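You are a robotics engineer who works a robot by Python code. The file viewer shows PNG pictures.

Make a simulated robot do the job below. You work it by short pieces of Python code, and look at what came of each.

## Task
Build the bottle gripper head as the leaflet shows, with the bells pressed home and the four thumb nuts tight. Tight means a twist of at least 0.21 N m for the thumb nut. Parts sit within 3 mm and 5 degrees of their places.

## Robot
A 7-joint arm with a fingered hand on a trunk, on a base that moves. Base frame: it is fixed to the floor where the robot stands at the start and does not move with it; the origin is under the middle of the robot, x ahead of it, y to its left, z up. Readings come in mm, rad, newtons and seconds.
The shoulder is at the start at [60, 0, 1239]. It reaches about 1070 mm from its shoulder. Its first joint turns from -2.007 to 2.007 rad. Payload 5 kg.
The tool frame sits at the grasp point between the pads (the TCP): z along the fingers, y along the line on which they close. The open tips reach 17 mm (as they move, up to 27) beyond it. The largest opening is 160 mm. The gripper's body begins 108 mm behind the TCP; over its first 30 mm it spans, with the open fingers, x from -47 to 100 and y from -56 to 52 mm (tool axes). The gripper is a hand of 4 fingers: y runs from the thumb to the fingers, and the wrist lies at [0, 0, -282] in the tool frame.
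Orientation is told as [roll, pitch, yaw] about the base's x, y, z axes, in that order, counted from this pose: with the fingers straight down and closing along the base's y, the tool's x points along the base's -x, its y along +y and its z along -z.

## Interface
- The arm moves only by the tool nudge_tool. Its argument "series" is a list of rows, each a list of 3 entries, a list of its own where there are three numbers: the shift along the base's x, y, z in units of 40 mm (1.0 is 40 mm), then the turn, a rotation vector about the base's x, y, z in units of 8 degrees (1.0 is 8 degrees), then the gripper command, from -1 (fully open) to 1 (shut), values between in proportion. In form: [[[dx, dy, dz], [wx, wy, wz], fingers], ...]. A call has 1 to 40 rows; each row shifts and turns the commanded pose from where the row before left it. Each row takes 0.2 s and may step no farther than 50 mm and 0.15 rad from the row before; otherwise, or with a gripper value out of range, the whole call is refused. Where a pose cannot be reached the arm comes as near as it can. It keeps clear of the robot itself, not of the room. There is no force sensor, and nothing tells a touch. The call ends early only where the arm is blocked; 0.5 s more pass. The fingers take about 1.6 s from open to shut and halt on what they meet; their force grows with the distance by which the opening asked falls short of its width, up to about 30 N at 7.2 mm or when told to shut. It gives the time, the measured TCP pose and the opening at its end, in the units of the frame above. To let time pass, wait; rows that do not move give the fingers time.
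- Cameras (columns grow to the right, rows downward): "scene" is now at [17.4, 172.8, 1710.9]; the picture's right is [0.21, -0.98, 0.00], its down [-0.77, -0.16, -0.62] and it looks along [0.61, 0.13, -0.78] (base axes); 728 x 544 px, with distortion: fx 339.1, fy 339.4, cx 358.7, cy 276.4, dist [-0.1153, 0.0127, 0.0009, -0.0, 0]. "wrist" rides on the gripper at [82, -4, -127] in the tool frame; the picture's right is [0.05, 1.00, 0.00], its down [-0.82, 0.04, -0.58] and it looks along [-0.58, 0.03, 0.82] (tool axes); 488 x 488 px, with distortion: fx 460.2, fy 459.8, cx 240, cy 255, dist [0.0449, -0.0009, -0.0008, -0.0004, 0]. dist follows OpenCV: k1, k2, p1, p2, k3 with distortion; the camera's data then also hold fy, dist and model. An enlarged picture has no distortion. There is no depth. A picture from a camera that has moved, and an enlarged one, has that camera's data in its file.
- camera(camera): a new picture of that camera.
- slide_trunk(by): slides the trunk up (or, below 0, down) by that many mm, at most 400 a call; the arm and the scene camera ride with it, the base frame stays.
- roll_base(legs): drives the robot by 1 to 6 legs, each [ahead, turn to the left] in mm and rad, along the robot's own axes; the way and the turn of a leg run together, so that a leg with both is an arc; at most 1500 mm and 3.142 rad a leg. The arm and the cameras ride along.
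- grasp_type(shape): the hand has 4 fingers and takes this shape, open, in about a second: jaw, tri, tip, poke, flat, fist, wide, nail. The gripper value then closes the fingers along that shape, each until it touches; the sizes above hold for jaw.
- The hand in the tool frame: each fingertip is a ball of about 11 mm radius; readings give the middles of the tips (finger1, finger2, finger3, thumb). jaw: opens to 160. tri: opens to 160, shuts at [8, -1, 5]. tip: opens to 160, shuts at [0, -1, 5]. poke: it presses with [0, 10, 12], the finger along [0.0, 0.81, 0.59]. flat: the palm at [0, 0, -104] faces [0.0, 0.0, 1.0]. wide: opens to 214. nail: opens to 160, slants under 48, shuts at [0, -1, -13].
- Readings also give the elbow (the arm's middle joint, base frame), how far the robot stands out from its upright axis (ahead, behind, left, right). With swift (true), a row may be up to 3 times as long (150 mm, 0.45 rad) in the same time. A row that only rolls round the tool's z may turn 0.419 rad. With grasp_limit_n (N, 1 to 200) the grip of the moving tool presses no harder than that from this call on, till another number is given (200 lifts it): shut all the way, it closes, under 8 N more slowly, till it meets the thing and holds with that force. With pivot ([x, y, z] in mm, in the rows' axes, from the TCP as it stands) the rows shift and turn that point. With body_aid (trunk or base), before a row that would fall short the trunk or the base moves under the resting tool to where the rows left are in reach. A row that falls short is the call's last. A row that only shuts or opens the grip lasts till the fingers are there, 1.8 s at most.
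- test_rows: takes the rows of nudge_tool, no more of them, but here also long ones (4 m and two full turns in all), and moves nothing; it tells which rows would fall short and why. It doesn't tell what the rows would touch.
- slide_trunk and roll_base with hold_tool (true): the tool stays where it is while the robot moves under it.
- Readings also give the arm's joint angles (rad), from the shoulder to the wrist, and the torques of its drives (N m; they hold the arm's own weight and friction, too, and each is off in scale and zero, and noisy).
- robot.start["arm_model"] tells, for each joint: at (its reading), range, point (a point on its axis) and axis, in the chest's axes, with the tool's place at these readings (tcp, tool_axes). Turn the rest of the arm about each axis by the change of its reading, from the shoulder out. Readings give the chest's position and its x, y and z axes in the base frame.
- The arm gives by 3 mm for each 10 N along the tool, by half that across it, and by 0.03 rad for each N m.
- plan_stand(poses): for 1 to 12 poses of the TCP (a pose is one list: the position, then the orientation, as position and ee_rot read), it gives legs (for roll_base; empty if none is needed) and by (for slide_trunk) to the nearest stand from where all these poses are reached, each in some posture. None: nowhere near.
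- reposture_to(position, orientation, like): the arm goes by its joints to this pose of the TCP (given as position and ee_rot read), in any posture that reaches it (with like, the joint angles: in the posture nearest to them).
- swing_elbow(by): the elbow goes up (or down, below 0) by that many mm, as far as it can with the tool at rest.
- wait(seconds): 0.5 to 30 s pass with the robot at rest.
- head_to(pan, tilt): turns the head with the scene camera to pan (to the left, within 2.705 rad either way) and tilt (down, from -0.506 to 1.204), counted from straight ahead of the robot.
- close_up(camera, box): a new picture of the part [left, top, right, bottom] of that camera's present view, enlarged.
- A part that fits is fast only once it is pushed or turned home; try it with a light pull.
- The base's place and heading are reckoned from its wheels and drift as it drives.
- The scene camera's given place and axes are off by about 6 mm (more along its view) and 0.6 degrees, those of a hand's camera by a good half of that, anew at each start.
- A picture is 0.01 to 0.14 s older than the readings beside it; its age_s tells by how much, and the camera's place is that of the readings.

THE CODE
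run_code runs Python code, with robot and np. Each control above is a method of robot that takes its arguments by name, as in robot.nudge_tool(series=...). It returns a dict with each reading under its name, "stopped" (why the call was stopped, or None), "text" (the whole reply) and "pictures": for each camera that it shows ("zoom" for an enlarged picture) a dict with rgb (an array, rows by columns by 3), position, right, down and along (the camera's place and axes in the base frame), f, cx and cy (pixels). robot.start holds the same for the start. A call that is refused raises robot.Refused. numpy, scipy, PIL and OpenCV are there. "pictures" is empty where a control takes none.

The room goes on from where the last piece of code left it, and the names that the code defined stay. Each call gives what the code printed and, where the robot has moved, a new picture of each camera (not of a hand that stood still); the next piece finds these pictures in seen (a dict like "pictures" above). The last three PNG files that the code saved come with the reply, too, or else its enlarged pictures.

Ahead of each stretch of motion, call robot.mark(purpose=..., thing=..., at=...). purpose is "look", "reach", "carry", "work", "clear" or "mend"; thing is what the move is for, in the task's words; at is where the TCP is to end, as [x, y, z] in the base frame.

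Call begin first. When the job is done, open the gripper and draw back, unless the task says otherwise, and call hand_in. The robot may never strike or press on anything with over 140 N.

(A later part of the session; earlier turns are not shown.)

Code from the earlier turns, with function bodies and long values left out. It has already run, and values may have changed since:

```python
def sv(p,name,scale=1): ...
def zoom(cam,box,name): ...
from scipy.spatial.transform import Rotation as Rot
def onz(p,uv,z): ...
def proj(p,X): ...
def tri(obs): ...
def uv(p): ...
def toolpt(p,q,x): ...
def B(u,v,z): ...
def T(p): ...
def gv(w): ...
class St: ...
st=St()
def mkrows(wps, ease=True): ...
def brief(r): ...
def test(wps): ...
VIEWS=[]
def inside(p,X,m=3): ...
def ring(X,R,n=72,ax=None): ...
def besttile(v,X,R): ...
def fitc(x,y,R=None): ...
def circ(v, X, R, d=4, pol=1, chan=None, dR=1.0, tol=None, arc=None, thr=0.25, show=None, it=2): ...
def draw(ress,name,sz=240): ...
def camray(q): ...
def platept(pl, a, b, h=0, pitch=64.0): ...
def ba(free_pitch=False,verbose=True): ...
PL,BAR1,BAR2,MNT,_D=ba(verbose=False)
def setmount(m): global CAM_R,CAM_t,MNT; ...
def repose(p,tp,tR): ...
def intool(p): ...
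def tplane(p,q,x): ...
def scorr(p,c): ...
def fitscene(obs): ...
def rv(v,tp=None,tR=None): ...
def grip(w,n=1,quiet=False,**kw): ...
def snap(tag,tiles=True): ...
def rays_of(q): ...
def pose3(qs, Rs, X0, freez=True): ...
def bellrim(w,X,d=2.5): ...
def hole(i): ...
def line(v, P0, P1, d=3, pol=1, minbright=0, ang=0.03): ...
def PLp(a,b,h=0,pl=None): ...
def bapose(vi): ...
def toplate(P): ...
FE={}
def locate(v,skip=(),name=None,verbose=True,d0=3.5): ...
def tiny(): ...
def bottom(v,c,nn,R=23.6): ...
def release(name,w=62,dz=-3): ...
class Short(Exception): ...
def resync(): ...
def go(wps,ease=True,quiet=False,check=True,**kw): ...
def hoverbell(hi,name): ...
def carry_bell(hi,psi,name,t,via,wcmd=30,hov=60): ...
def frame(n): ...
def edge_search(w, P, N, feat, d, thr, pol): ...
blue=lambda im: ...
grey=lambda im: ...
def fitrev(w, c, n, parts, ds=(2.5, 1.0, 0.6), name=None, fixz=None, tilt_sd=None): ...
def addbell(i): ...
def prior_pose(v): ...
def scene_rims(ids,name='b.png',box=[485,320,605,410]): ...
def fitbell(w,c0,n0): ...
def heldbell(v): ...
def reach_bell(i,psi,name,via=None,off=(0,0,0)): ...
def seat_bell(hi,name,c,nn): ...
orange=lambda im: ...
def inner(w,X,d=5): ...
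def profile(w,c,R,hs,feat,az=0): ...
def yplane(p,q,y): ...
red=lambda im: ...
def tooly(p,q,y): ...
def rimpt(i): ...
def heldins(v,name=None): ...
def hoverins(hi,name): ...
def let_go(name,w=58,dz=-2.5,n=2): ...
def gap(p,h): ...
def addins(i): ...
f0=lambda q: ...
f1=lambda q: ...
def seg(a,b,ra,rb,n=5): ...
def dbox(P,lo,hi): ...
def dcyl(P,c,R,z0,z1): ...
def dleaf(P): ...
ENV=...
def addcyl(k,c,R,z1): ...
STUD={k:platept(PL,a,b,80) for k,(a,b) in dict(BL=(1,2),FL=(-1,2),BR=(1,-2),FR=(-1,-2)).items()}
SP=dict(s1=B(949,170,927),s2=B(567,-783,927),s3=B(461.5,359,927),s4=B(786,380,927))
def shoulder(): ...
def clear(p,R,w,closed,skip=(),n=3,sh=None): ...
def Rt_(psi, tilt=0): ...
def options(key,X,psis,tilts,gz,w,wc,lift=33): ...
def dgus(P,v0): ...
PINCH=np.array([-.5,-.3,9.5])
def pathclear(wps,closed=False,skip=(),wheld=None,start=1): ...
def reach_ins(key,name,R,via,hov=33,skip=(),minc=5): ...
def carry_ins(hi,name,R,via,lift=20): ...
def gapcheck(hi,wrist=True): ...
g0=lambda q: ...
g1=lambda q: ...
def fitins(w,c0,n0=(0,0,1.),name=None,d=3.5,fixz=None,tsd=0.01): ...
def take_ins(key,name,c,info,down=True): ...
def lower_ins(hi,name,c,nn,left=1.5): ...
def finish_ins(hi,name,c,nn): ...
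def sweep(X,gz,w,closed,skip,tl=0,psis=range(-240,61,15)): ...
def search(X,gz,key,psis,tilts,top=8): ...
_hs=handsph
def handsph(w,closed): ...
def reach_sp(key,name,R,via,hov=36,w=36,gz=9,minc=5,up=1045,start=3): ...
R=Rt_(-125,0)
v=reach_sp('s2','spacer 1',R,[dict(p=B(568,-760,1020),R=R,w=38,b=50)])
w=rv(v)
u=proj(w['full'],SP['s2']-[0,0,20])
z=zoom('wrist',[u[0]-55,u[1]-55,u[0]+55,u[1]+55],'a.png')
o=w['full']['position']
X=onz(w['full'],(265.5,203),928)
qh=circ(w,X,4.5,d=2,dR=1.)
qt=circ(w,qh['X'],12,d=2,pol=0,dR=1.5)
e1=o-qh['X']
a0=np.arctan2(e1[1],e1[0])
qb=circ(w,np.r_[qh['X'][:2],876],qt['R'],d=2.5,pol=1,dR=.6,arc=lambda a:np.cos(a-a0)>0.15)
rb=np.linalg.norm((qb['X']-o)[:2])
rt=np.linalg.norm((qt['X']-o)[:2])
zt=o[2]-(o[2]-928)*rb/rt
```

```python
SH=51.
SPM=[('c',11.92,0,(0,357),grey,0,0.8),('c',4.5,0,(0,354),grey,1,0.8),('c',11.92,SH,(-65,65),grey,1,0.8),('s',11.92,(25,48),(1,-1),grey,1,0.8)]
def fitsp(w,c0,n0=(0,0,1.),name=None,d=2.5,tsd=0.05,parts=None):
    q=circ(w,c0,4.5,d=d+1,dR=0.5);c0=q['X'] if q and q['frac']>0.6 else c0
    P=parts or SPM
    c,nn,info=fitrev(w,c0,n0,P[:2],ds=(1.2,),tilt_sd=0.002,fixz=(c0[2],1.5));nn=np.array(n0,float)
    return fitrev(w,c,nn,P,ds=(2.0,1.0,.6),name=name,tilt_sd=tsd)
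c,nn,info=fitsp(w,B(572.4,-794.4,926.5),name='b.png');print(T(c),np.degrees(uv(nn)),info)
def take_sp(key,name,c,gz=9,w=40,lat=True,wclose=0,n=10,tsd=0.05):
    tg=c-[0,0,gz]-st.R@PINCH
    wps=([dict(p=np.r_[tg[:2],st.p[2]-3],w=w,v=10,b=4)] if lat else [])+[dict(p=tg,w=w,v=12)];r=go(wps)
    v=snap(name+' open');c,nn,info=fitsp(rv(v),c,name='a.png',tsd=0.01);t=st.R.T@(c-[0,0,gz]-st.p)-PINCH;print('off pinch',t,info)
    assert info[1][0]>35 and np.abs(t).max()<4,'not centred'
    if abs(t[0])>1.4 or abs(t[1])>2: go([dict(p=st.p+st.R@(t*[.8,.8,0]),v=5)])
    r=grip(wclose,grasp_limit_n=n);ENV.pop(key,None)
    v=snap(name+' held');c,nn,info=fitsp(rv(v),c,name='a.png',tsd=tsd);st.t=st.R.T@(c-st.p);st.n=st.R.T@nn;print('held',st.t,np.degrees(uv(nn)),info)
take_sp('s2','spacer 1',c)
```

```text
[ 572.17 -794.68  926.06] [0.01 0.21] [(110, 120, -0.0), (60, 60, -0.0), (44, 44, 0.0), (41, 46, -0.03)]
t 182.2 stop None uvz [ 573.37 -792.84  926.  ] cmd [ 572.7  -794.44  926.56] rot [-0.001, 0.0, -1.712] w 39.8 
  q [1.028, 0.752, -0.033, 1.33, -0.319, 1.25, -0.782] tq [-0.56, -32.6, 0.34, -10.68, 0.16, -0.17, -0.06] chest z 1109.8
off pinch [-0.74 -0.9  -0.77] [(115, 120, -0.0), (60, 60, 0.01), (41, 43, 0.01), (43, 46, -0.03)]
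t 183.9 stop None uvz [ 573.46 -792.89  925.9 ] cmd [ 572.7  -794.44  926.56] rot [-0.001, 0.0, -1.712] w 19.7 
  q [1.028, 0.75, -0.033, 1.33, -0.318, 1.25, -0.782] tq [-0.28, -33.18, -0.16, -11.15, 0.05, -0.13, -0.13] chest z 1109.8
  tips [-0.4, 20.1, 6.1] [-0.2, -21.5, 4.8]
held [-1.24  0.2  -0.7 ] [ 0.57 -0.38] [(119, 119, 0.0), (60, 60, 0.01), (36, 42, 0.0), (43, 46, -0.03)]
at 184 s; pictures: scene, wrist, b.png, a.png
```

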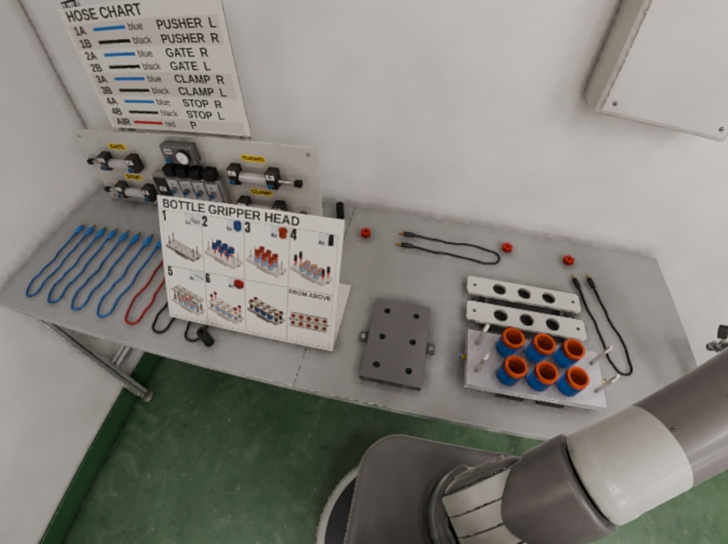

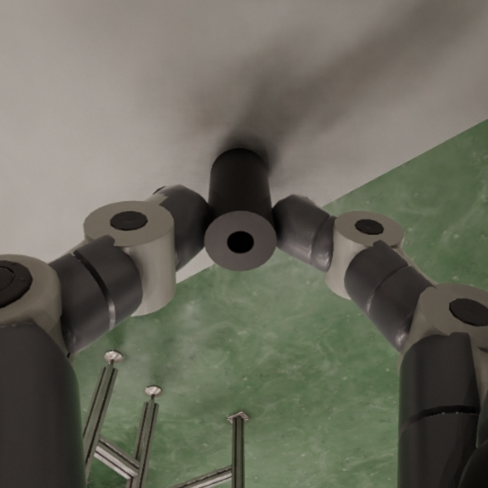

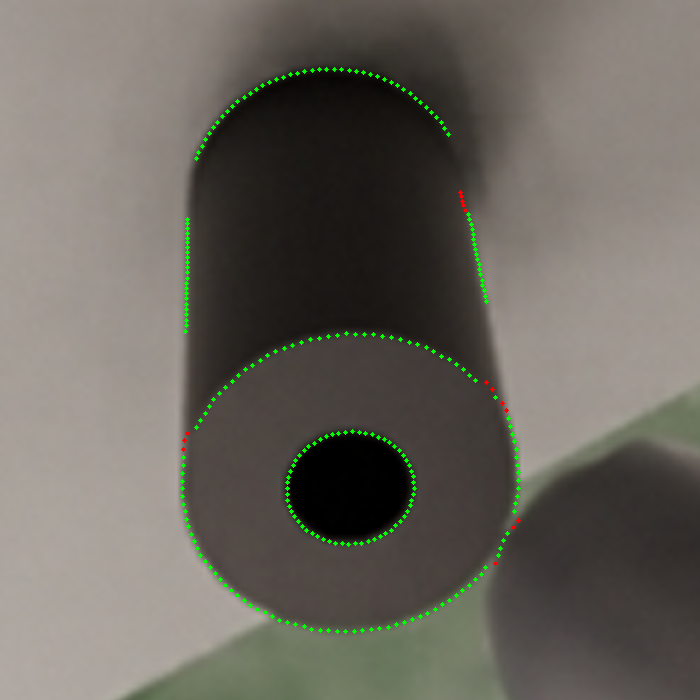

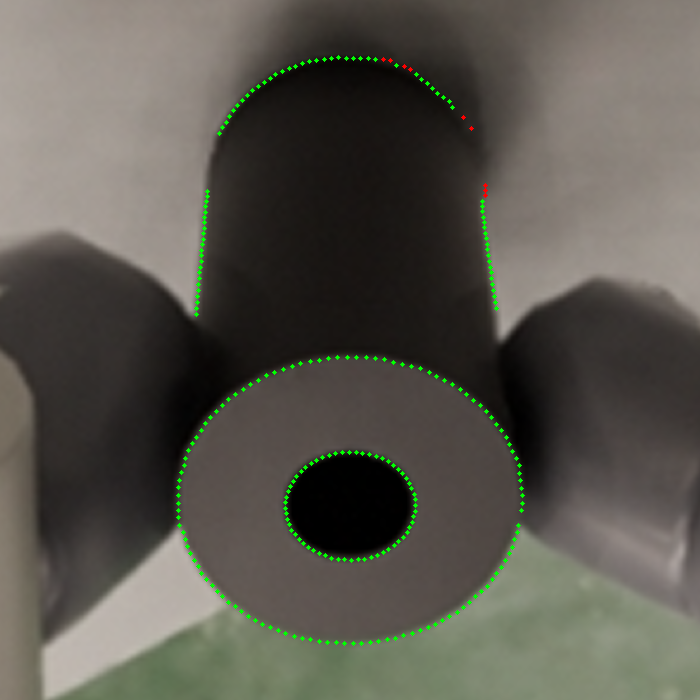

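```python
def studfit(w,k,name=None,d=1.5,hs=(30,75),top=True):
    P=[('s',4.0,hs,(1,-1),grey,0,0.5)]+([('c',3.0,0,(0,354),grey,0,0.5)] if top else [])
    return fitrev(w,STUD[k],[0,0,1.],P,ds=(d,0.8),name=name,tilt_sd=0.0005)
for vv in [VIEWS[2]]+[x for x in VIEWS if x['tag'] in ('bell1 hover','bell 3 hover','bell 4 hover','insert 3 hover','insert 6 hover') and 'true' in x]:
    w=rv(vv,*(vv['true'] if 'true' in vv else bapose(2)))
    for k in STUD:
        if inside(w['full'],[STUD[k],STUD[k]-[0,0,60]],12).all():
            try:
                q=circ(w,STUD[k],3.0,d=2,pol=0,dR=.5);c_,n_,info=studfit(w,k);print(vv['tag'],k,T(c_)-T(STUD[k]),info,'| top circle',T(q['X'])-T(STUD[k]),round(q['R'],2),round(q['frac'],2))
            except Exception as e: print(k,'fail')
def heldsp(v,name=None,tsd=0.1):
    tp,tR=v['true'];c,nn,info=fitsp(rv(v,tp,tR),tp+tR@st.t,tR@st.n,name=name,tsd=tsd,d=1.5);st.t=tR.T@(c-tp);st.n=tR.T@nn
    print('spacer in tool',st.t,'tilt deg (u,v)',np.degrees(uv(nn)),info);return c,nn
def carry_sp(k,name,R,via,lift=20,minc=5):
    h=STUD[k];p0=st.p.copy()
    wps=[dict(p=p0+[0,0,lift],v=14)]+via+[dict(p=h+[0,0,SH+26]-R@st.t,R=R,b=15),dict(p=h+[0,0,SH+7]-R@st.t,v=16)]
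    assert pathclear(wps,closed=True,wheld=19)>minc
    print('at place',clear(h+[0,0,SH-80]-R@st.t,R,19,True,['stud'+k]),clear(h+[0,0,SH-80]-R@st.t,R,34,False,['stud'+k]))
    robot.mark(purpose='carry',thing=name,at=(h+[0,0,SH-80]-R@st.t).tolist())
    r=go(wps);v=snap(name+' hover');locate(v,name='a.png');c,nn=heldsp(v,'b.png');print('top',T(c)-T(h),'foot',T(c-SH*nn)-T(h));return v,c,nn
v,c,nn=carry_sp('BR','spacer 1',Rt_(-125,0),[dict(p=B(574,-740,1075),b=70)])
```

```text
way2 BL [ 0.21 -1.73 -4.28] [(65, 90, -0.03), (46, 56, 0.04)] | top circle [ 0.14 -0.37  0.  ] 2.97 0.81
way2 FL [-1.32 -1.34 -2.32] [(90, 90, -0.01), (34, 56, 0.19)] | top circle [0.2  0.07 0.  ] 3.94 0.74
way2 BR [  0.26 -10.13  -6.62] [(86, 90, -0.0), (14, 43, 0.31)] | top circle [ 0.14 -2.34  0.  ] 2.97 0.91
way2 FR [-1.72 -8.86 -4.78] [(90, 90, -0.01), (20, 41, 0.07)] | top circle [-0.36 -2.23  0.  ] 3.02 0.97
bell1 hover BL [-0.82  0.05 -0.46] [(55, 90, -0.05), (44, 58, 0.15)] | top circle [-0.39  0.06  0.  ] 2.99 0.62
bell 3 hover BL [-0.39  7.38 12.86] [(18, 39, -0.12), (10, 19, 0.08)] | top circle [-0.17  1.82  0.  ] 2.91 0.69
bell 3 hover FL [3.09 4.34 9.56] [(8, 11, 0.01), (6, 9, 0.01)] | top circle [2.02 1.97 0.  ] 3.59 0.45
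bell 3 hover BR [-0.65 -1.7  -0.07] [(80, 89, -0.02), (60, 60, 0.04)] | top circle [-0.63 -1.61  0.  ] 3.04 1.0
bell 3 hover FR [-2.3  -2.48 -2.8 ] [(90, 90, 0.0), (22, 45, 0.01)] | top circle [-1.71 -1.75  0.  ] 3.08 1.0
bell 4 hover FR [-1.37 -0.58  0.25] [(90, 90, -0.01), (44, 60, 0.09)] | top circle [-1.46 -0.61  0.  ] 3.04 0.57
insert 3 hover BL [-1.16  0.49 -0.66] [(69, 90, -0.03), (28, 59, 0.26)] | top circle [-0.44  0.43  0.  ] 2.98 0.88
insert 6 hover BR [-0.61 -1.38 -0.69] [(85, 90, -0.01), (60, 60, 0.03)] | top circle [-0.48 -0.92  0.  ] 3.02 1.0
insert 6 hover FR [-1.77 -1.66 -1.06] [(89, 90, -0.03), (60, 60, 0.07)] | top circle [-1.12 -0.94  0.  ] 3.04 1.0
clearance [(31.8, ('f2', 'table'), 1), (34.8, ('thumb', 'table'), 1), (35.5, ('f1', 'table'), 1), (37.5, ('f2', 'studBR'), 13), (41.3, ('thumb', 'studBR'), 13)] of 13
at place ([(16.1, 'thumb', 'bell2'), (20.5, 'thumb', 'studFR'), (21.0, 'thumb', 'bell5')], 457) ([(15.4, 'thumb', 'bell2'), (16.8, 'thumb', 'bell5'), (20.1, 'thumb', 'studFR')], 457)
t 187.0 stop None uvz [ 581.55 -492.15 1058.7 ] cmd [ 581.15 -493.85 1057.97] rot [-0.001, 0.0, -1.712] w 18.9 
  q [0.733, 0.075, 0.068, 1.991, -0.356, 1.265, -0.386] tq [-0.46, -16.45, 0.43, -10.52, 0.16, -0.16, -0.03] chest z 1108.4
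loc {'back': (31, np.float64(0.03)), 'front': (22, np.float64(0.03)), 'right': (30, np.float64(0.03)), 'bo5': (42, np.float64(0.1))} 
  true-cmd [1.62 1.4  0.14] [-0.44  2.42 -2.02] true-prior [ 0.87  1.01 -0.15 -0.51  2.01 -0.48] sd [0.17 0.21 0.15 1.52 1.2  1.01]
spacer in tool [-1.27  0.53 -0.44] tilt deg (u,v) [ 1.28 -0.71] [(119, 119, 0.0), (60, 60, 0.01), (44, 44, 0.0), (45, 46, -0.03)]
top [ 1.87  1.19 57.87] foot [0.73 1.82 6.89]
at 187 s; pictures: scene, wrist, a.png, b.png
```

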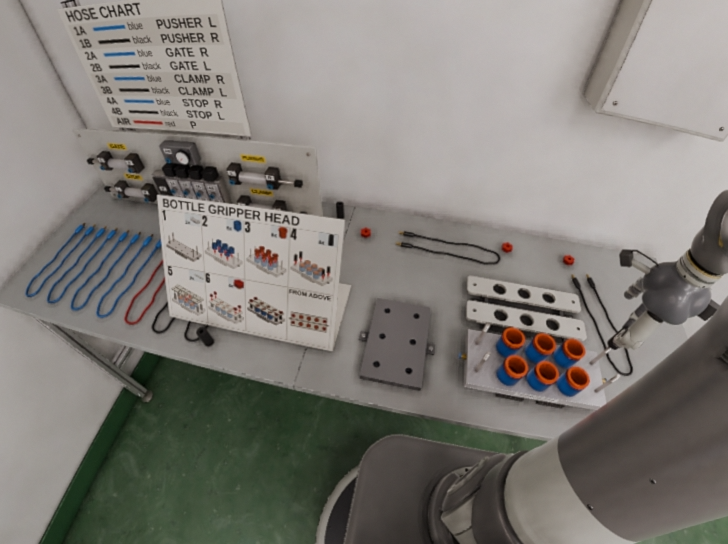

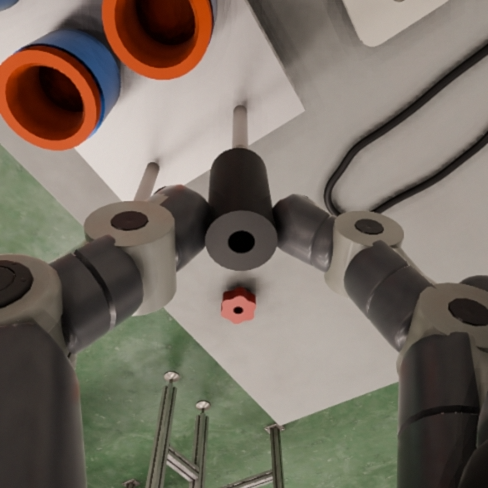

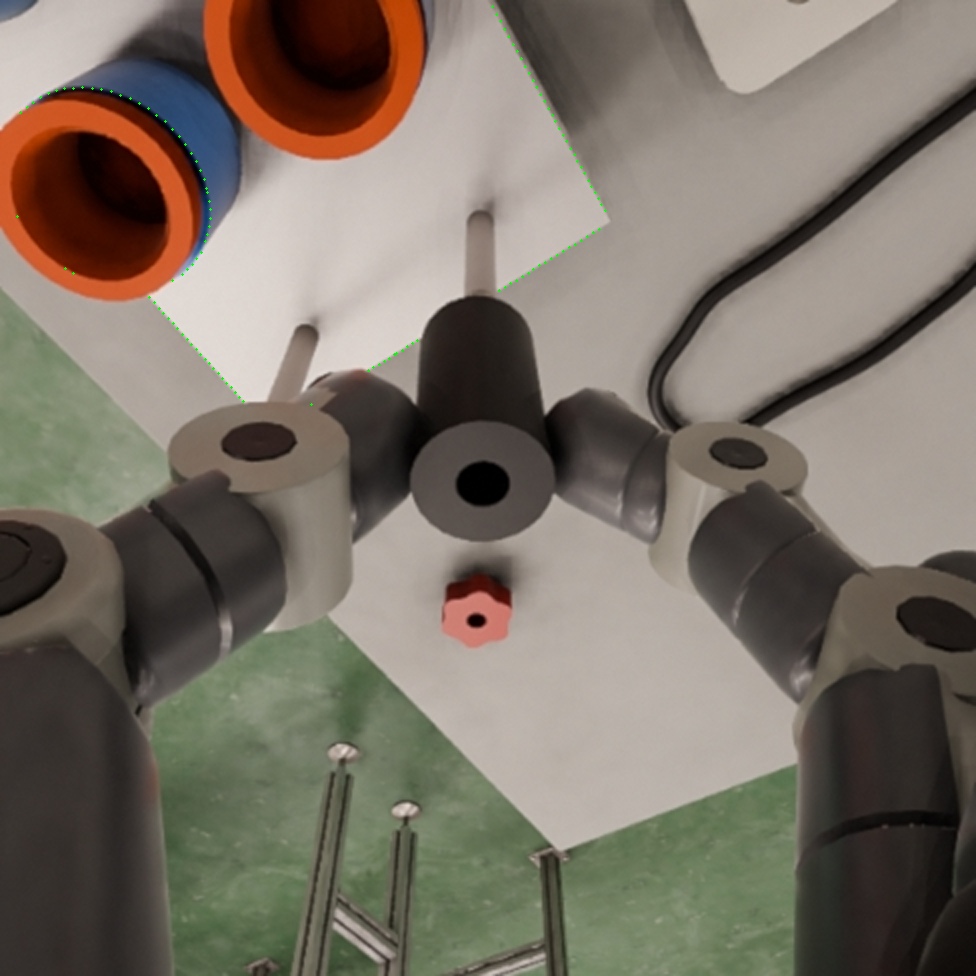

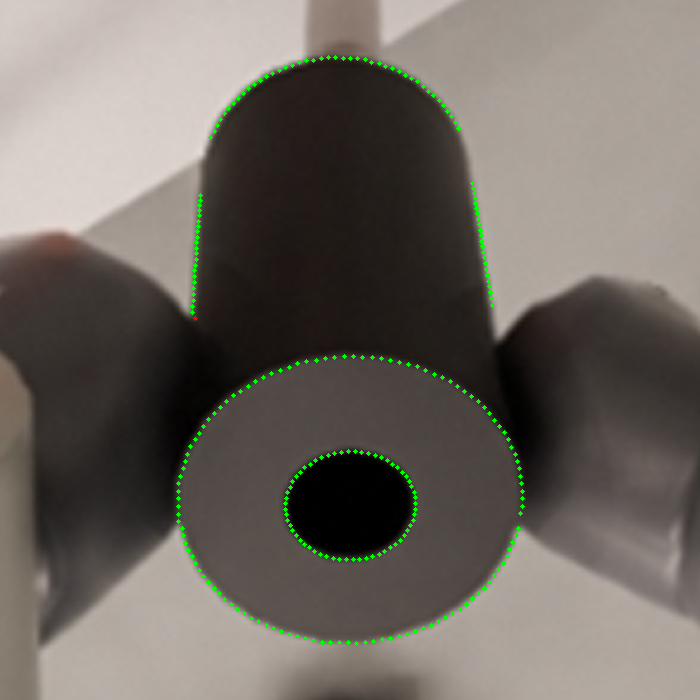

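```python
SO={k:[] for k in STUD}
for vv in [VIEWS[1],VIEWS[2]]+[x for x in VIEWS if 'true' in x and x['tag'] in ('bell1 hover','bell 3 hover','bell 3 pull','bell 4 hover','insert 1 hover','insert 3 hover','insert 6 hover','bell 6 hover','insert 4 free','insert 6 free')]:
    w=rv(vv,*(vv['true'] if 'true' in vv else bapose(1 if vv is VIEWS[1] else 2)))
    if np.linalg.norm(vv['cmd'][0]-vv['rd'][0])>10: continue
    for k in STUD:
        X=STUD[k]+[0,0,1.7]
        if inside(w['full'],X,12).all():
            q=circ(w,X,3.0,d=1.5,pol=0,dR=.25)
            if q and q['frac']>.75 and abs(q['R']-3)<.15: SO[k].append((q['p'],q['uv']))
for k in STUD:
    if len(SO[k])>1: X,e=tri(SO[k]);print(k,toplate(X),e)
```

```text
BL [ 32.13 128.24  81.92] [0.02, 0.02]
FL [-28.5  121.85  86.89] [0.15, 0.15]
BR [  32.08 -127.97   81.35] [0.13, 0.05, 0.0, 0.05, 0.27, 0.31]
FR [ -32.01 -127.88   81.5 ] [0.14, 0.04, 0.15]
at 187 s; pictures: none, as the robot has not moved
```

```python
STUD={k:platept(PL,a,b,81.6) for k,(a,b) in dict(BL=(1,2),FL=(-1,2),BR=(1,-2),FR=(-1,-2)).items()}
for k,x in STUD.items(): addcyl('stud'+k,T(x),4,1002.3)
def upright(nn):
    ax=np.cross(nn,[0,0,1.]);return Rot.from_rotvec(ax).as_matrix()
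def start_sp(k,name,c,nn,depth=10):
    h=STUD[k];tp,tR=VIEWS[-1]['true'];dR=upright(nn);foot=tp+dR@(c-SH*nn-tp);e=h-foot;g=-e[2];e[2]=0;p0=st.p.copy()
    r=go([dict(p=p0+e+[0,0,-max(g-4,0)],R=dR@st.R,v=2.5),dict(p=p0+e+[0,0,-g-depth],v=3.5)],ease=False)
    v=snap(name+' start');locate(v);c,nn=heldsp(v,'b.png');print('top',T(c)-T(h),'foot',T(c-SH*nn)-T(h));return c,nn
c,nn=start_sp('BR','spacer 1',c,nn)
```

```text
t 188.6 stop None uvz [ 580.14 -494.02 1043.3 ] cmd [ 579.29 -495.04 1042.69] rot [0.028, 0.008, -1.711] w 18.9 
  q [0.738, 0.072, 0.063, 2.037, -0.318, 1.18, -0.372] tq [-0.79, -16.81, 0.22, -10.55, 0.14, -0.2, -0.07] chest z 1108.4
loc {'back': (31, np.float64(0.02)), 'front': (19, np.float64(0.04)), 'right': (24, np.float64(0.03)), 'bo5': (37, np.float64(0.08))} 
  true-cmd [1.6  1.04 0.46] [ 2.19 -0.13 -1.74] true-prior [ 0.74  0.64  0.33 -0.57  1.63 -0.47] sd [0.15 0.2  0.15 1.6  1.16 1.08]
spacer in tool [-1.27  0.53 -0.45] tilt deg (u,v) [-0.18 -0.08] [(120, 120, 0.01), (60, 60, 0.01), (44, 44, 0.0), (45, 46, -0.03)]
top [-0.01 -0.35 41.33] foot [ 0.15 -0.29 -9.67]
at 189 s; pictures: scene, wrist, b.png
```

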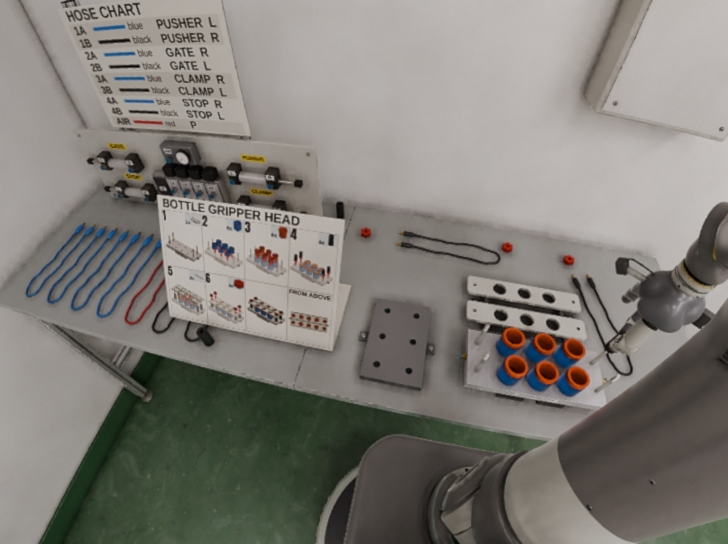

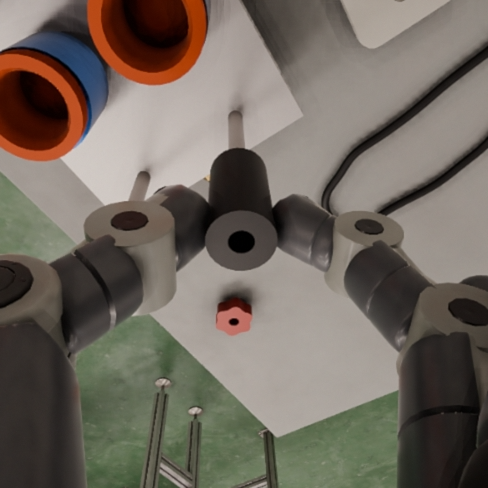

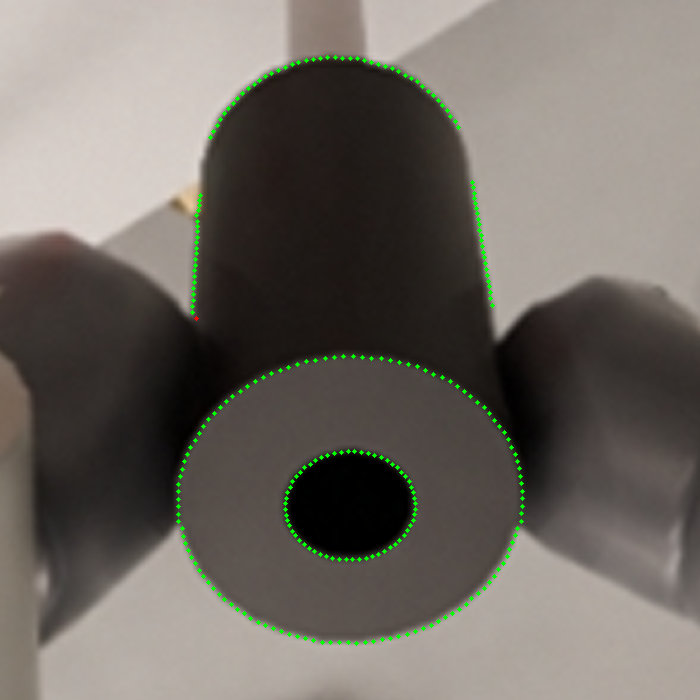

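```python
def finish_sp(k,name,c,nn,w=36):
    h=STUD[k];foot=c-SH*nn;dz=foot[2]-(h[2]-81.6);e=h-(c+foot)/2;e[2]=0;p0=st.p.copy()
    r=go([dict(p=p0+e*.7+[0,0,-dz+8],v=12),dict(p=p0+e*.7+[0,0,-dz-0.3],v=4)],ease=False)
    v=snap(name+' down');locate(v);c,nn=heldsp(v,'b.png',tsd=0.02);d=T(c)-T(h)+[0,0,81.6];print('top over plate',d)
    assert abs(d[2]-SH)<2.2
    robot.mark(purpose='clear',thing=name,at=(st.p+[0,0,70]).tolist());r=grip(w);addcyl('sp'+k,T(h),12,972)
finish_sp('BR','spacer 1',c,nn)
R=Rt_(-205,0)
v=reach_sp('s3','spacer 2',R,[dict(p=B(565,-230,1045),R=Rt_(-145,0),w=40,b=80),dict(p=B(480,120,1035),R=Rt_(-190,0),b=80),dict(p=B(462,350,1000),R=R,b=25)],w=40,start=4)
w=rv(v);c,nn,info=fitsp(w,SP['s3'],d=6,name='a.png',tsd=0.01);print(T(c),info)
```

```text
t 190.5 stop None uvz [ 579.43 -494.1   971.5 ] cmd [ 579.24 -494.82  970.45] rot [0.028, 0.008, -1.711] w 18.7 
  q [0.728, 0.168, 0.054, 2.128, -0.253, 0.955, -0.3] tq [-0.11, -16.98, -0.66, -7.88, -0.29, -0.02, -0.1] chest z 1108.5
loc {'bar4': (65, np.float64(0.12)), 'back': (24, np.float64(0.08)), 'bo5': (19, np.float64(0.12))} 
  true-cmd [0.91 1.05 0.66] [ 4.27 -3.19  0.79] true-prior [ 0.45  0.41  0.32  1.46 -1.23  1.93] sd [0.1  0.12 0.17 2.21 1.61 1.05]
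spacer in tool [-1.1   0.9  -0.85] tilt deg (u,v) [-0.07 -0.17] [(98, 111, 0.0), (32, 43, 0.03), (42, 44, 0.01), (45, 46, -0.05)]
top over plate [-0.36 -0.2  51.32]
t 192.0 stop None uvz [ 578.53 -494.32  970.6 ] cmd [ 579.24 -494.82  970.45] rot [0.028, 0.008, -1.711] w 34.9 
  q [0.73, 0.169, 0.054, 2.129, -0.253, 0.951, -0.298] tq [-0.7, -18.43, 0.46, -10.01, 0.0, -0.16, -0.1] chest z 1108.4
  tips [0.2, 28.3, 8.0] [0.0, -30.7, 4.4]
clearance [(19.9, ('f2', 'studBL'), 10), (25.2, ('f2', 'studBR'), 4), (34.0, ('thumb', 'studBL'), 9), (34.4, ('thumb', 'studFL'), 9), (42.4, ('f3', 'studBL'), 12)] of 25
t 197.8 stop None uvz [460.23 361.76 963.8 ] cmd [461.83 358.52 963.5 ] rot [0.001, 0.003, -3.102] w 37.6 
  q [-0.965, 0.675, 0.347, 1.405, -0.609, 1.3, 3.012] tq [-0.57, -30.65, 4.53, -10.6, 0.13, -0.02, -0.12] chest z 1108.8
[464.99 358.41 926.27] [(106, 107, -0.0), (60, 60, 0.04), (40, 44, 0.01), (30, 43, -0.05)]
at 198 s; pictures: scene, wrist, b.png, a.png
```

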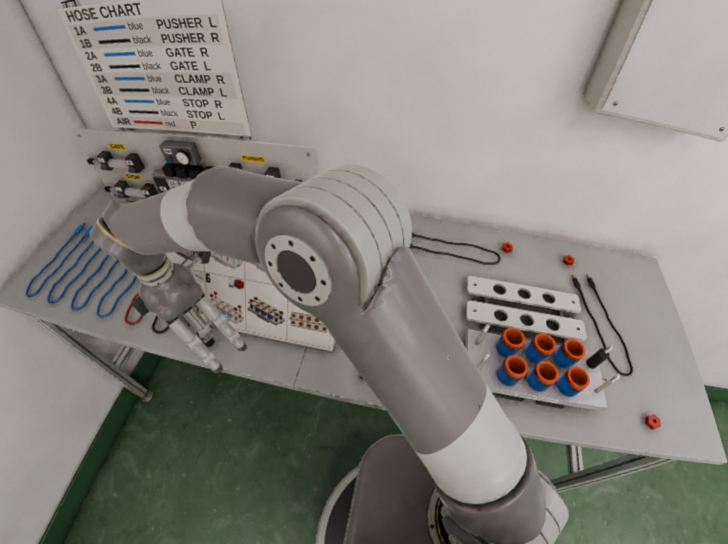

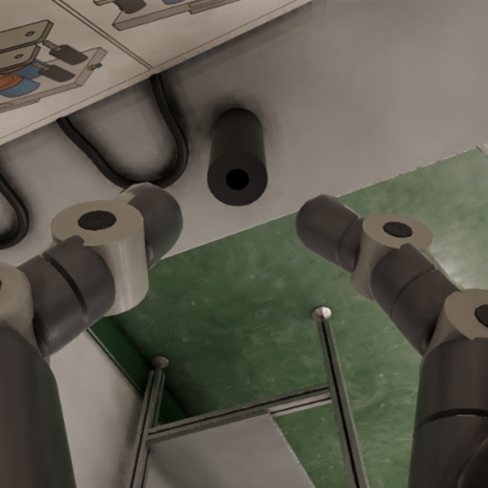

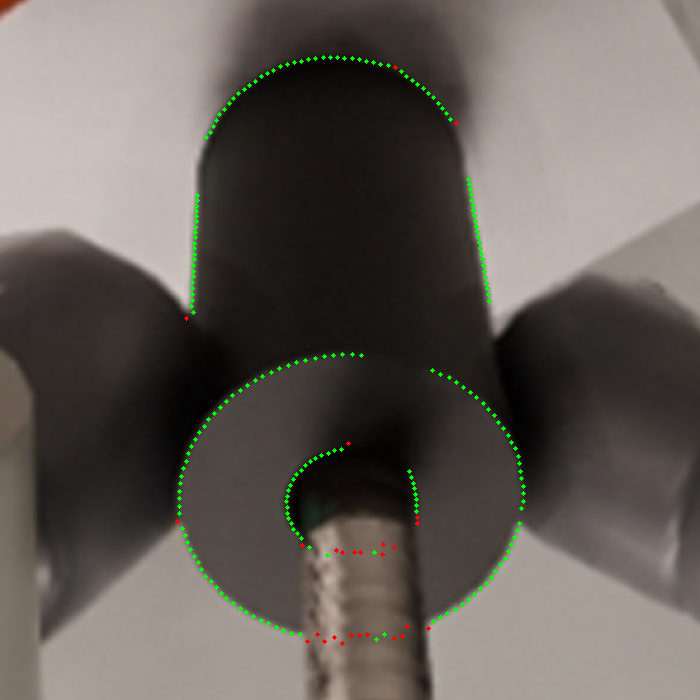

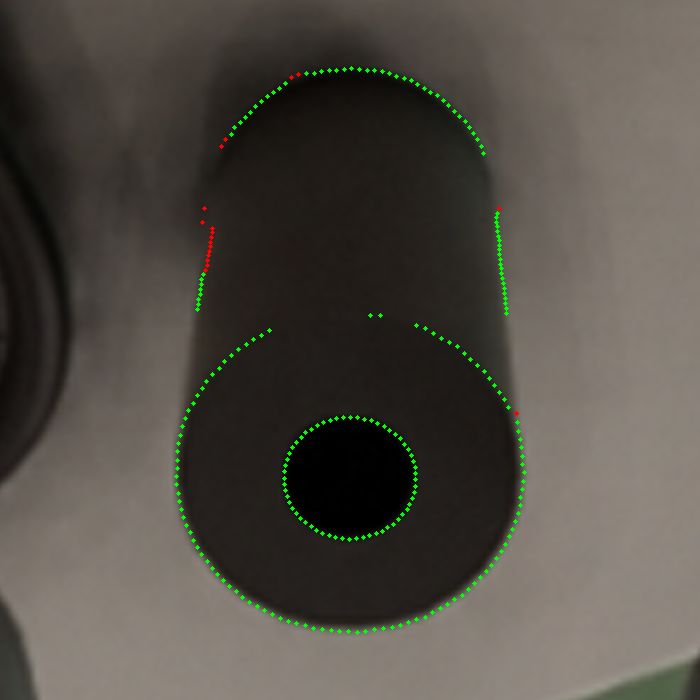

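```python
def take_sp(key,name,c,gz=9,w=40,lat=True,wclose=0,n=10,tsd=0.05,R=None,parts=None):
    R=st.R if R is None else R;tg=c-[0,0,gz]-R@PINCH
    wps=([dict(p=np.r_[tg[:2],st.p[2]-6],R=R,w=w,v=10,b=4)] if lat else [])+[dict(p=tg,R=R,w=w,v=12)];r=go(wps)
    v=snap(name+' open');c,nn,info=fitsp(rv(v),c,name='a.png',tsd=0.01,parts=parts);t=st.R.T@(c-[0,0,gz]-st.p)-PINCH;print('off pinch',t,info)
    assert info[1][0]>35 and np.abs(t).max()<4,'not centred'
    if abs(t[0])>1.4 or abs(t[1])>2: go([dict(p=st.p+st.R@(t*[.8,.8,0]),v=5)])
    r=grip(wclose,grasp_limit_n=n);ENV.pop(key,None)
    v=snap(name+' held');c,nn,info=fitsp(rv(v),c,name='a.png',tsd=tsd,parts=parts);st.t=st.R.T@(c-st.p);st.n=st.R.T@nn;print('held',st.t,np.degrees(uv(nn)),info)
take_sp('s3','spacer 2',c,R=Rt_(-198,0))
v,c,nn=carry_sp('FL','spacer 2',Rt_(-232,0),[dict(p=B(463,335,1010),b=40),dict(p=B(490,80,1066),R=Rt_(-208,0),b=80),dict(p=B(535,-170,1074),R=Rt_(-226,0),b=40)])
```

```text
t 199.2 stop None uvz [465.62 360.24 926.8 ] cmd [465.37 357.97 926.77] rot [0.001, 0.004, -2.984] w 37.6 
  q [-0.951, 0.721, 0.356, 1.431, -0.611, 1.22, 2.934] tq [-0.39, -31.09, 4.53, -9.97, -0.05, -0.06, -0.06] chest z 1108.8
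off pinch [-1.17  0.05 -0.02] [(78, 86, -0.01), (60, 60, 0.03), (42, 44, 0.0), (34, 46, -0.02)]
t 200.7 stop None uvz [465.71 360.19 926.9 ] cmd [465.37 357.97 926.77] rot [0.001, 0.004, -2.984] w 19.4 
  q [-0.951, 0.721, 0.356, 1.431, -0.611, 1.22, 2.934] tq [-0.71, -31.24, 4.28, -10.47, -0.01, 0.0, -0.1] chest z 1108.8
  tips [0.3, 18.8, 5.9] [-1.2, -23.5, 3.2]
held [-1.81 -1.33 -0.02] [ 0.09 -0.16] [(88, 97, -0.0), (60, 60, 0.02), (35, 44, -0.0), (33, 46, -0.02)]
clearance [(31.7, ('cam', 'leaf'), 1), (32.3, ('f2', 'table'), 1), (34.3, ('f1', 'table'), 1), (34.7, ('f3', 'table'), 1), (36.5, ('thumb', 'leaf'), 1)] of 19
at place ([(14.7, 'f2', 'bell3'), (19.0, 'thumb', 'studBL'), (23.1, 'f1', 'bell3')], 315) ([(14.1, 'f2', 'bell3'), (18.6, 'thumb', 'studBL'), (30.3, 'f2', 'plate')], 315)
Traceback (most recent call last):
  File "code102", line 10, in <module>
    v,c,nn=carry_sp('FL','spacer 2',Rt_(-232,0),[dict(p=B(463,335,1010),b=40),dict(p=B(490,80,1066),R=Rt_(-208,0),b=80),dict(p=B(535,-170,1074),R=Rt_(-226,0),b=40)])
           ~~~~~~~~^^^^^^^^^^^^^^^^^^^^^^^^^^^^^^^^^^^^^^^^^^^^^^^^^^^^^^^^^^^^^^^^^^^^^^^^^^^^^^^^^^^^^^^^^^^^^^^^^^^^^^^^^^^^^^^^^^^^^^^^^^^^^^^^^^^^^^^^^^^^^^^^^^
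  File "code98", line 20, in carry_sp
    r=go(wps);v=snap(name+' hover');locate(v,name='a.png');c,nn=heldsp(v,'b.png');print('top',T(c)-T(h),'foot',T(c-SH*nn)-T(h));return v,c,nn
  File "code44", line 10, in go
    if 'every row is in reach' not in t['text']: raise Short('not run: '+t['text'])
                                                 ^^^^^^^^^^^^^^^^^^^^^^^^^^^^^^^^^^
Short: not run: would fall short: row 17 (row 17: joint 2 at its end (1 is at the shoulder); short by 33.0 mm and 0.052 rad; another posture of the arm reaches the last pose; with body_aid the robot looks for a place from which the rows are in reach)
fingertips at the last pose, as now bent (base frame): [[546.0, -95.0, 1065.0], [559.0, 3.0, 1054.0], [493.0, -68.0, 1064.0], [576.0, 41.0, 1056.0]]
at 201 s; pictures: scene, wrist, a.png
```

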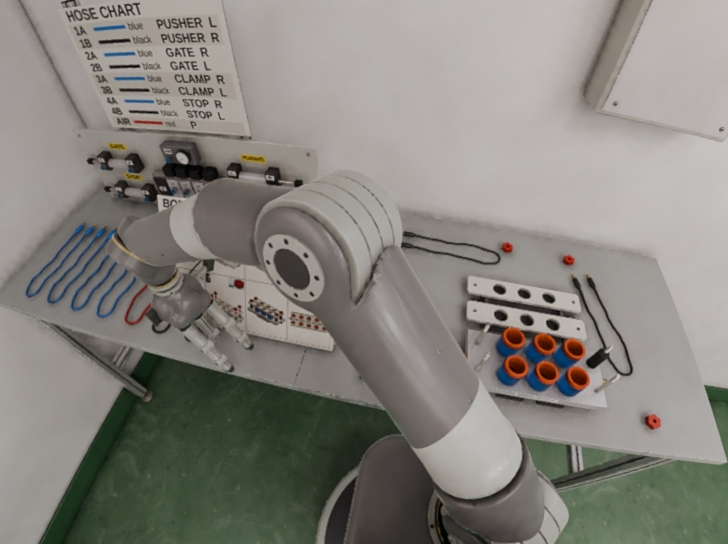

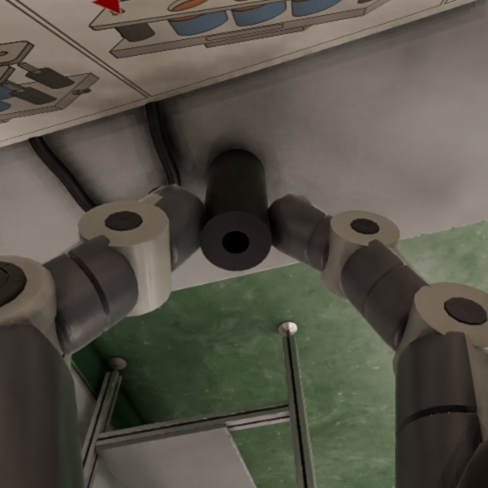

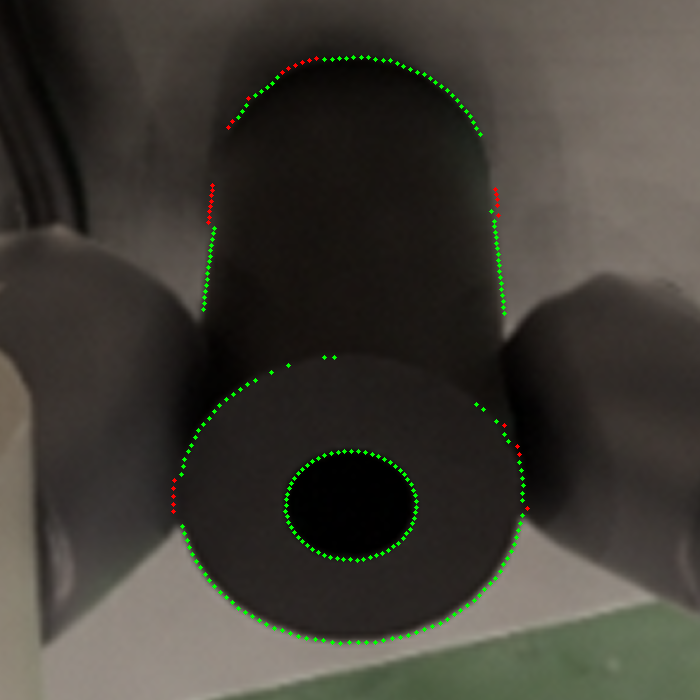

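```python
h=STUD['FL'];R=Rt_(-232,0)
for X in (15,25,32,40):
    dz=np.array([0,0,-X]);wps=[dict(p=B(463,335,1010)+dz,b=40),dict(p=B(490,80,1055)+dz,R=Rt_(-208,0),b=80),dict(p=B(530,-170,1066)+dz,R=Rt_(-226,0),b=30),dict(p=h+[0,0,SH+11]-R@st.t+dz,R=R,b=4),dict(p=h+[0,0,SH+6]-R@st.t+dz,v=10),dict(p=h+[0,0,SH-83]-R@st.t+dz,v=12)]
    rows=mkrows(wps)[0];print(X,len(rows),robot.test_rows(series=rows)['text'].split('\n')[0])
tiny()
```

```text
15 25 would fall short: row 17 (row 17: joint 2 at its end (1 is at the shoulder); short by 20.0 mm and 0.017 rad; another posture of the arm reaches the last pose; with body_aid the robot looks for a place from which the rows are in reach)
25 25 every row is in reach
32 25 every row is in reach
40 24 would fall short: row 24 (row 24: joint 4 at its end (1 is at the shoulder); short by 7.0 mm and 0.0 rad; the last pose is in reach with the trunk moved by -50.0 mm; with body_aid the robot looks for a place from which the rows are in reach)
at 201 s; pictures: scene, wrist, t.png
```

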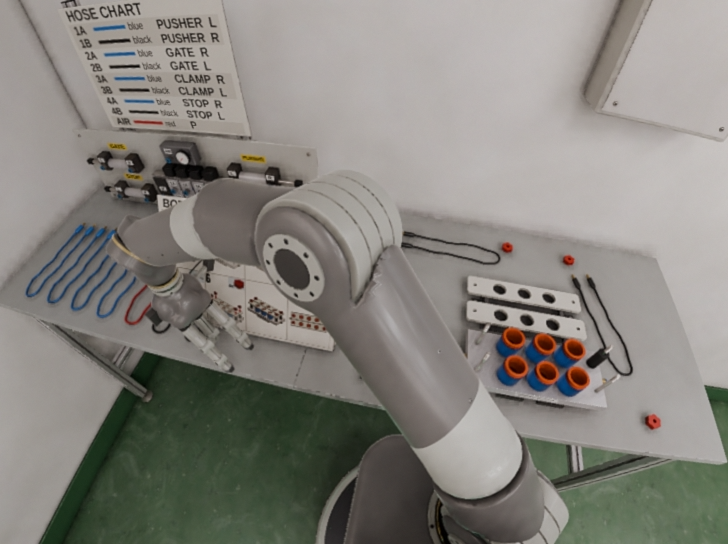

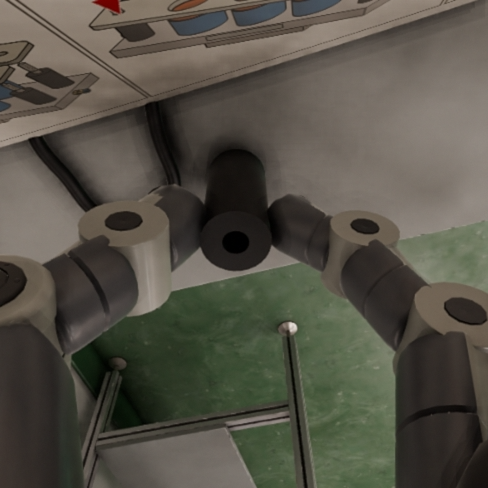

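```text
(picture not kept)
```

```python
robot.mark(purpose='carry',thing='spacer 2',at=(h+[0,0,SH-81]-R@st.t).tolist())
r=robot.slide_trunk(by=28);st.p=st.p+[0,0,28];st.r=r;brief(r)
wps=[dict(p=B(463,335,1010),b=40),dict(p=B(490,80,1055),R=Rt_(-208,0),b=80),dict(p=B(530,-170,1066),R=Rt_(-226,0),b=30),dict(p=h+[0,0,SH+11]-R@st.t,R=R,b=4,v=30),dict(p=h+[0,0,SH+7]-R@st.t,v=10)]
assert pathclear(wps,closed=True,wheld=19)>5
r=go(wps);v=snap('spacer 2 hover');locate(v,name='a.png');c,nn=heldsp(v,'b.png');print('top',T(c)-T(h),'foot',T(c-SH*nn)-T(h))
```

```text
t 201.7 stop None uvz [465.8  360.37 955.2 ] cmd [465.37 357.97 954.77] rot [0.001, 0.004, -2.986] w 19.0 
  q [-0.948, 0.719, 0.36, 1.431, -0.614, 1.223, 2.934] tq [-0.47, -31.22, 4.76, -10.58, -0.13, 0.06, -0.09] chest z 1136.2
clearance [(38.9, ('f2', 'studFL'), 18), (41.7, ('thumb', 'studFL'), 18), (48.9, ('cam', 'leaf'), 1), (49.8, ('f1', 'studFL'), 14), (52.0, ('thumb', 'leaf'), 1)] of 18
t 205.8 stop None uvz [ 514.36 -239.73 1060.4 ] cmd [ 513.6  -242.01 1060.25] rot [0.001, 0.002, 2.711] w 18.9 
  q [-0.054, -0.305, -0.087, 2.433, -0.358, 1.187, 2.154] tq [-0.66, -6.77, 0.99, -10.78, -0.14, -0.02, -0.03] chest z 1137.0
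loc {'left': (47, np.float64(0.05)), 'front': (36, np.float64(0.06)), 'bo3': (25, np.float64(0.14))} 
  true-cmd [-0.22  1.33 -1.9 ] [-5.39  2.91  6.52] true-prior [-0.58 -0.51 -1.98 -5.11  4.13  3.64] sd [0.25 0.19 0.51 1.62 1.72 1.04]
spacer in tool [-1.65 -1.32 -0.03] tilt deg (u,v) [ 0.29 -0.09] [(81, 88, -0.01), (60, 60, 0.03), (44, 44, -0.01), (46, 46, -0.0)]
top [-0.14  1.2  56.1 ] foot [-0.4   1.28  5.11]
at 206 s; pictures: scene, wrist, a.png, b.png
```

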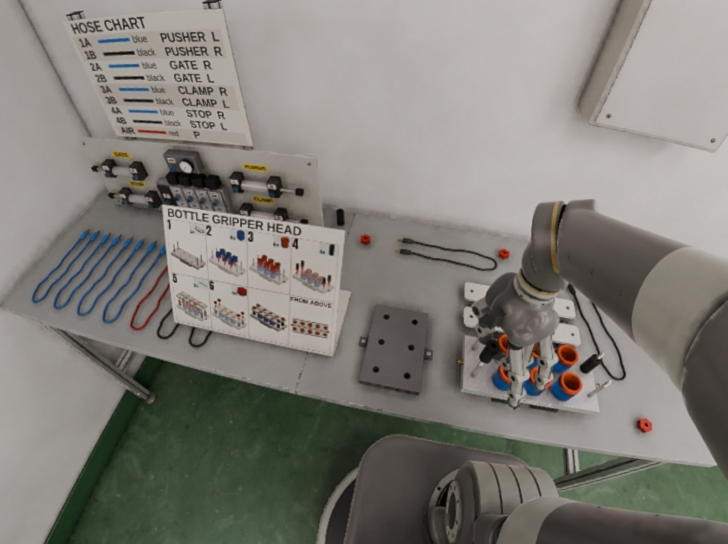

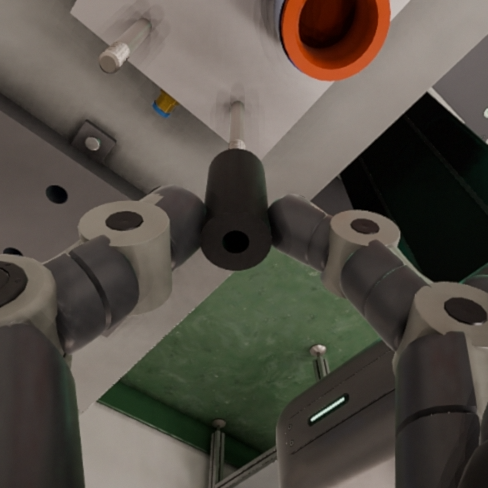

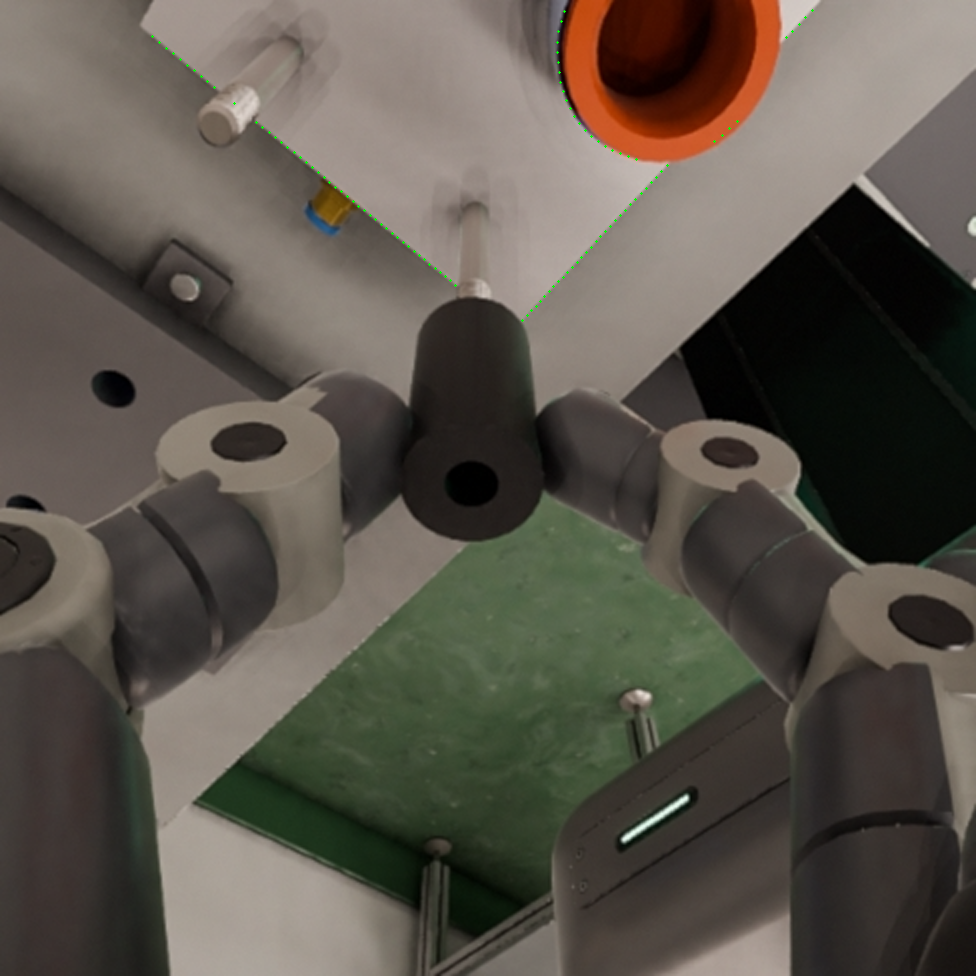

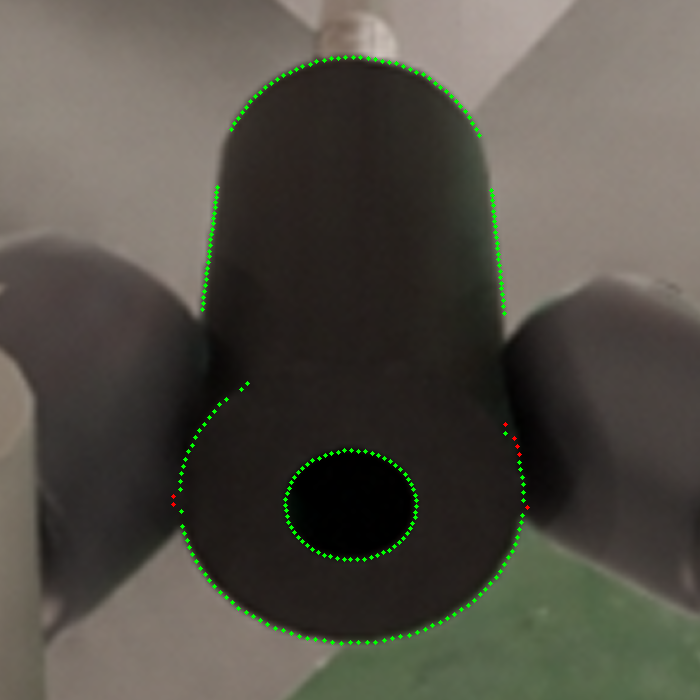

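```python
for k in STUD: FE['st'+k]=('c',STUD[k],3.0,0)
locate(v,name='a.png',skip=['stFL'],d0=2.5);c,nn=heldsp(v);print('top',T(c)-T(h),'foot',T(c-SH*nn)-T(h))
w=rv(v,*v['true']);q=circ(w,STUD['BL'],3.0,d=1.5,pol=0,dR=.3);print(T(q['X'])-T(STUD['BL']),q['R'],q['frac']);draw([q],'b.png',400)
zz=zoom('scene',[455,325,515,385],'c.png')
```

```text
loc {'left': (46, np.float64(0.09)), 'front': (36, np.float64(0.06)), 'bo3': (25, np.float64(0.15)), 'stBL': (64, np.float64(0.1))} 
  true-cmd [ 0.24  1.24 -1.05] [-6.69  3.52  5.84] true-prior [-0.12 -0.38 -1.13 -6.41  4.73  2.96] sd [0.1  0.12 0.24 0.92 1.07 0.86]
spacer in tool [-1.65 -1.32 -0.03] tilt deg (u,v) [ 0.35 -0.04] [(81, 88, -0.01), (60, 60, 0.03), (44, 44, -0.01), (46, 46, -0.0)]
top [ 0.33  1.11 56.95] foot [0.01 1.15 5.95]
[-0.05 -0.    0.  ] 2.905356533265944 0.8819444444444444
at 206 s; pictures: a.png, b.png, c.png
```

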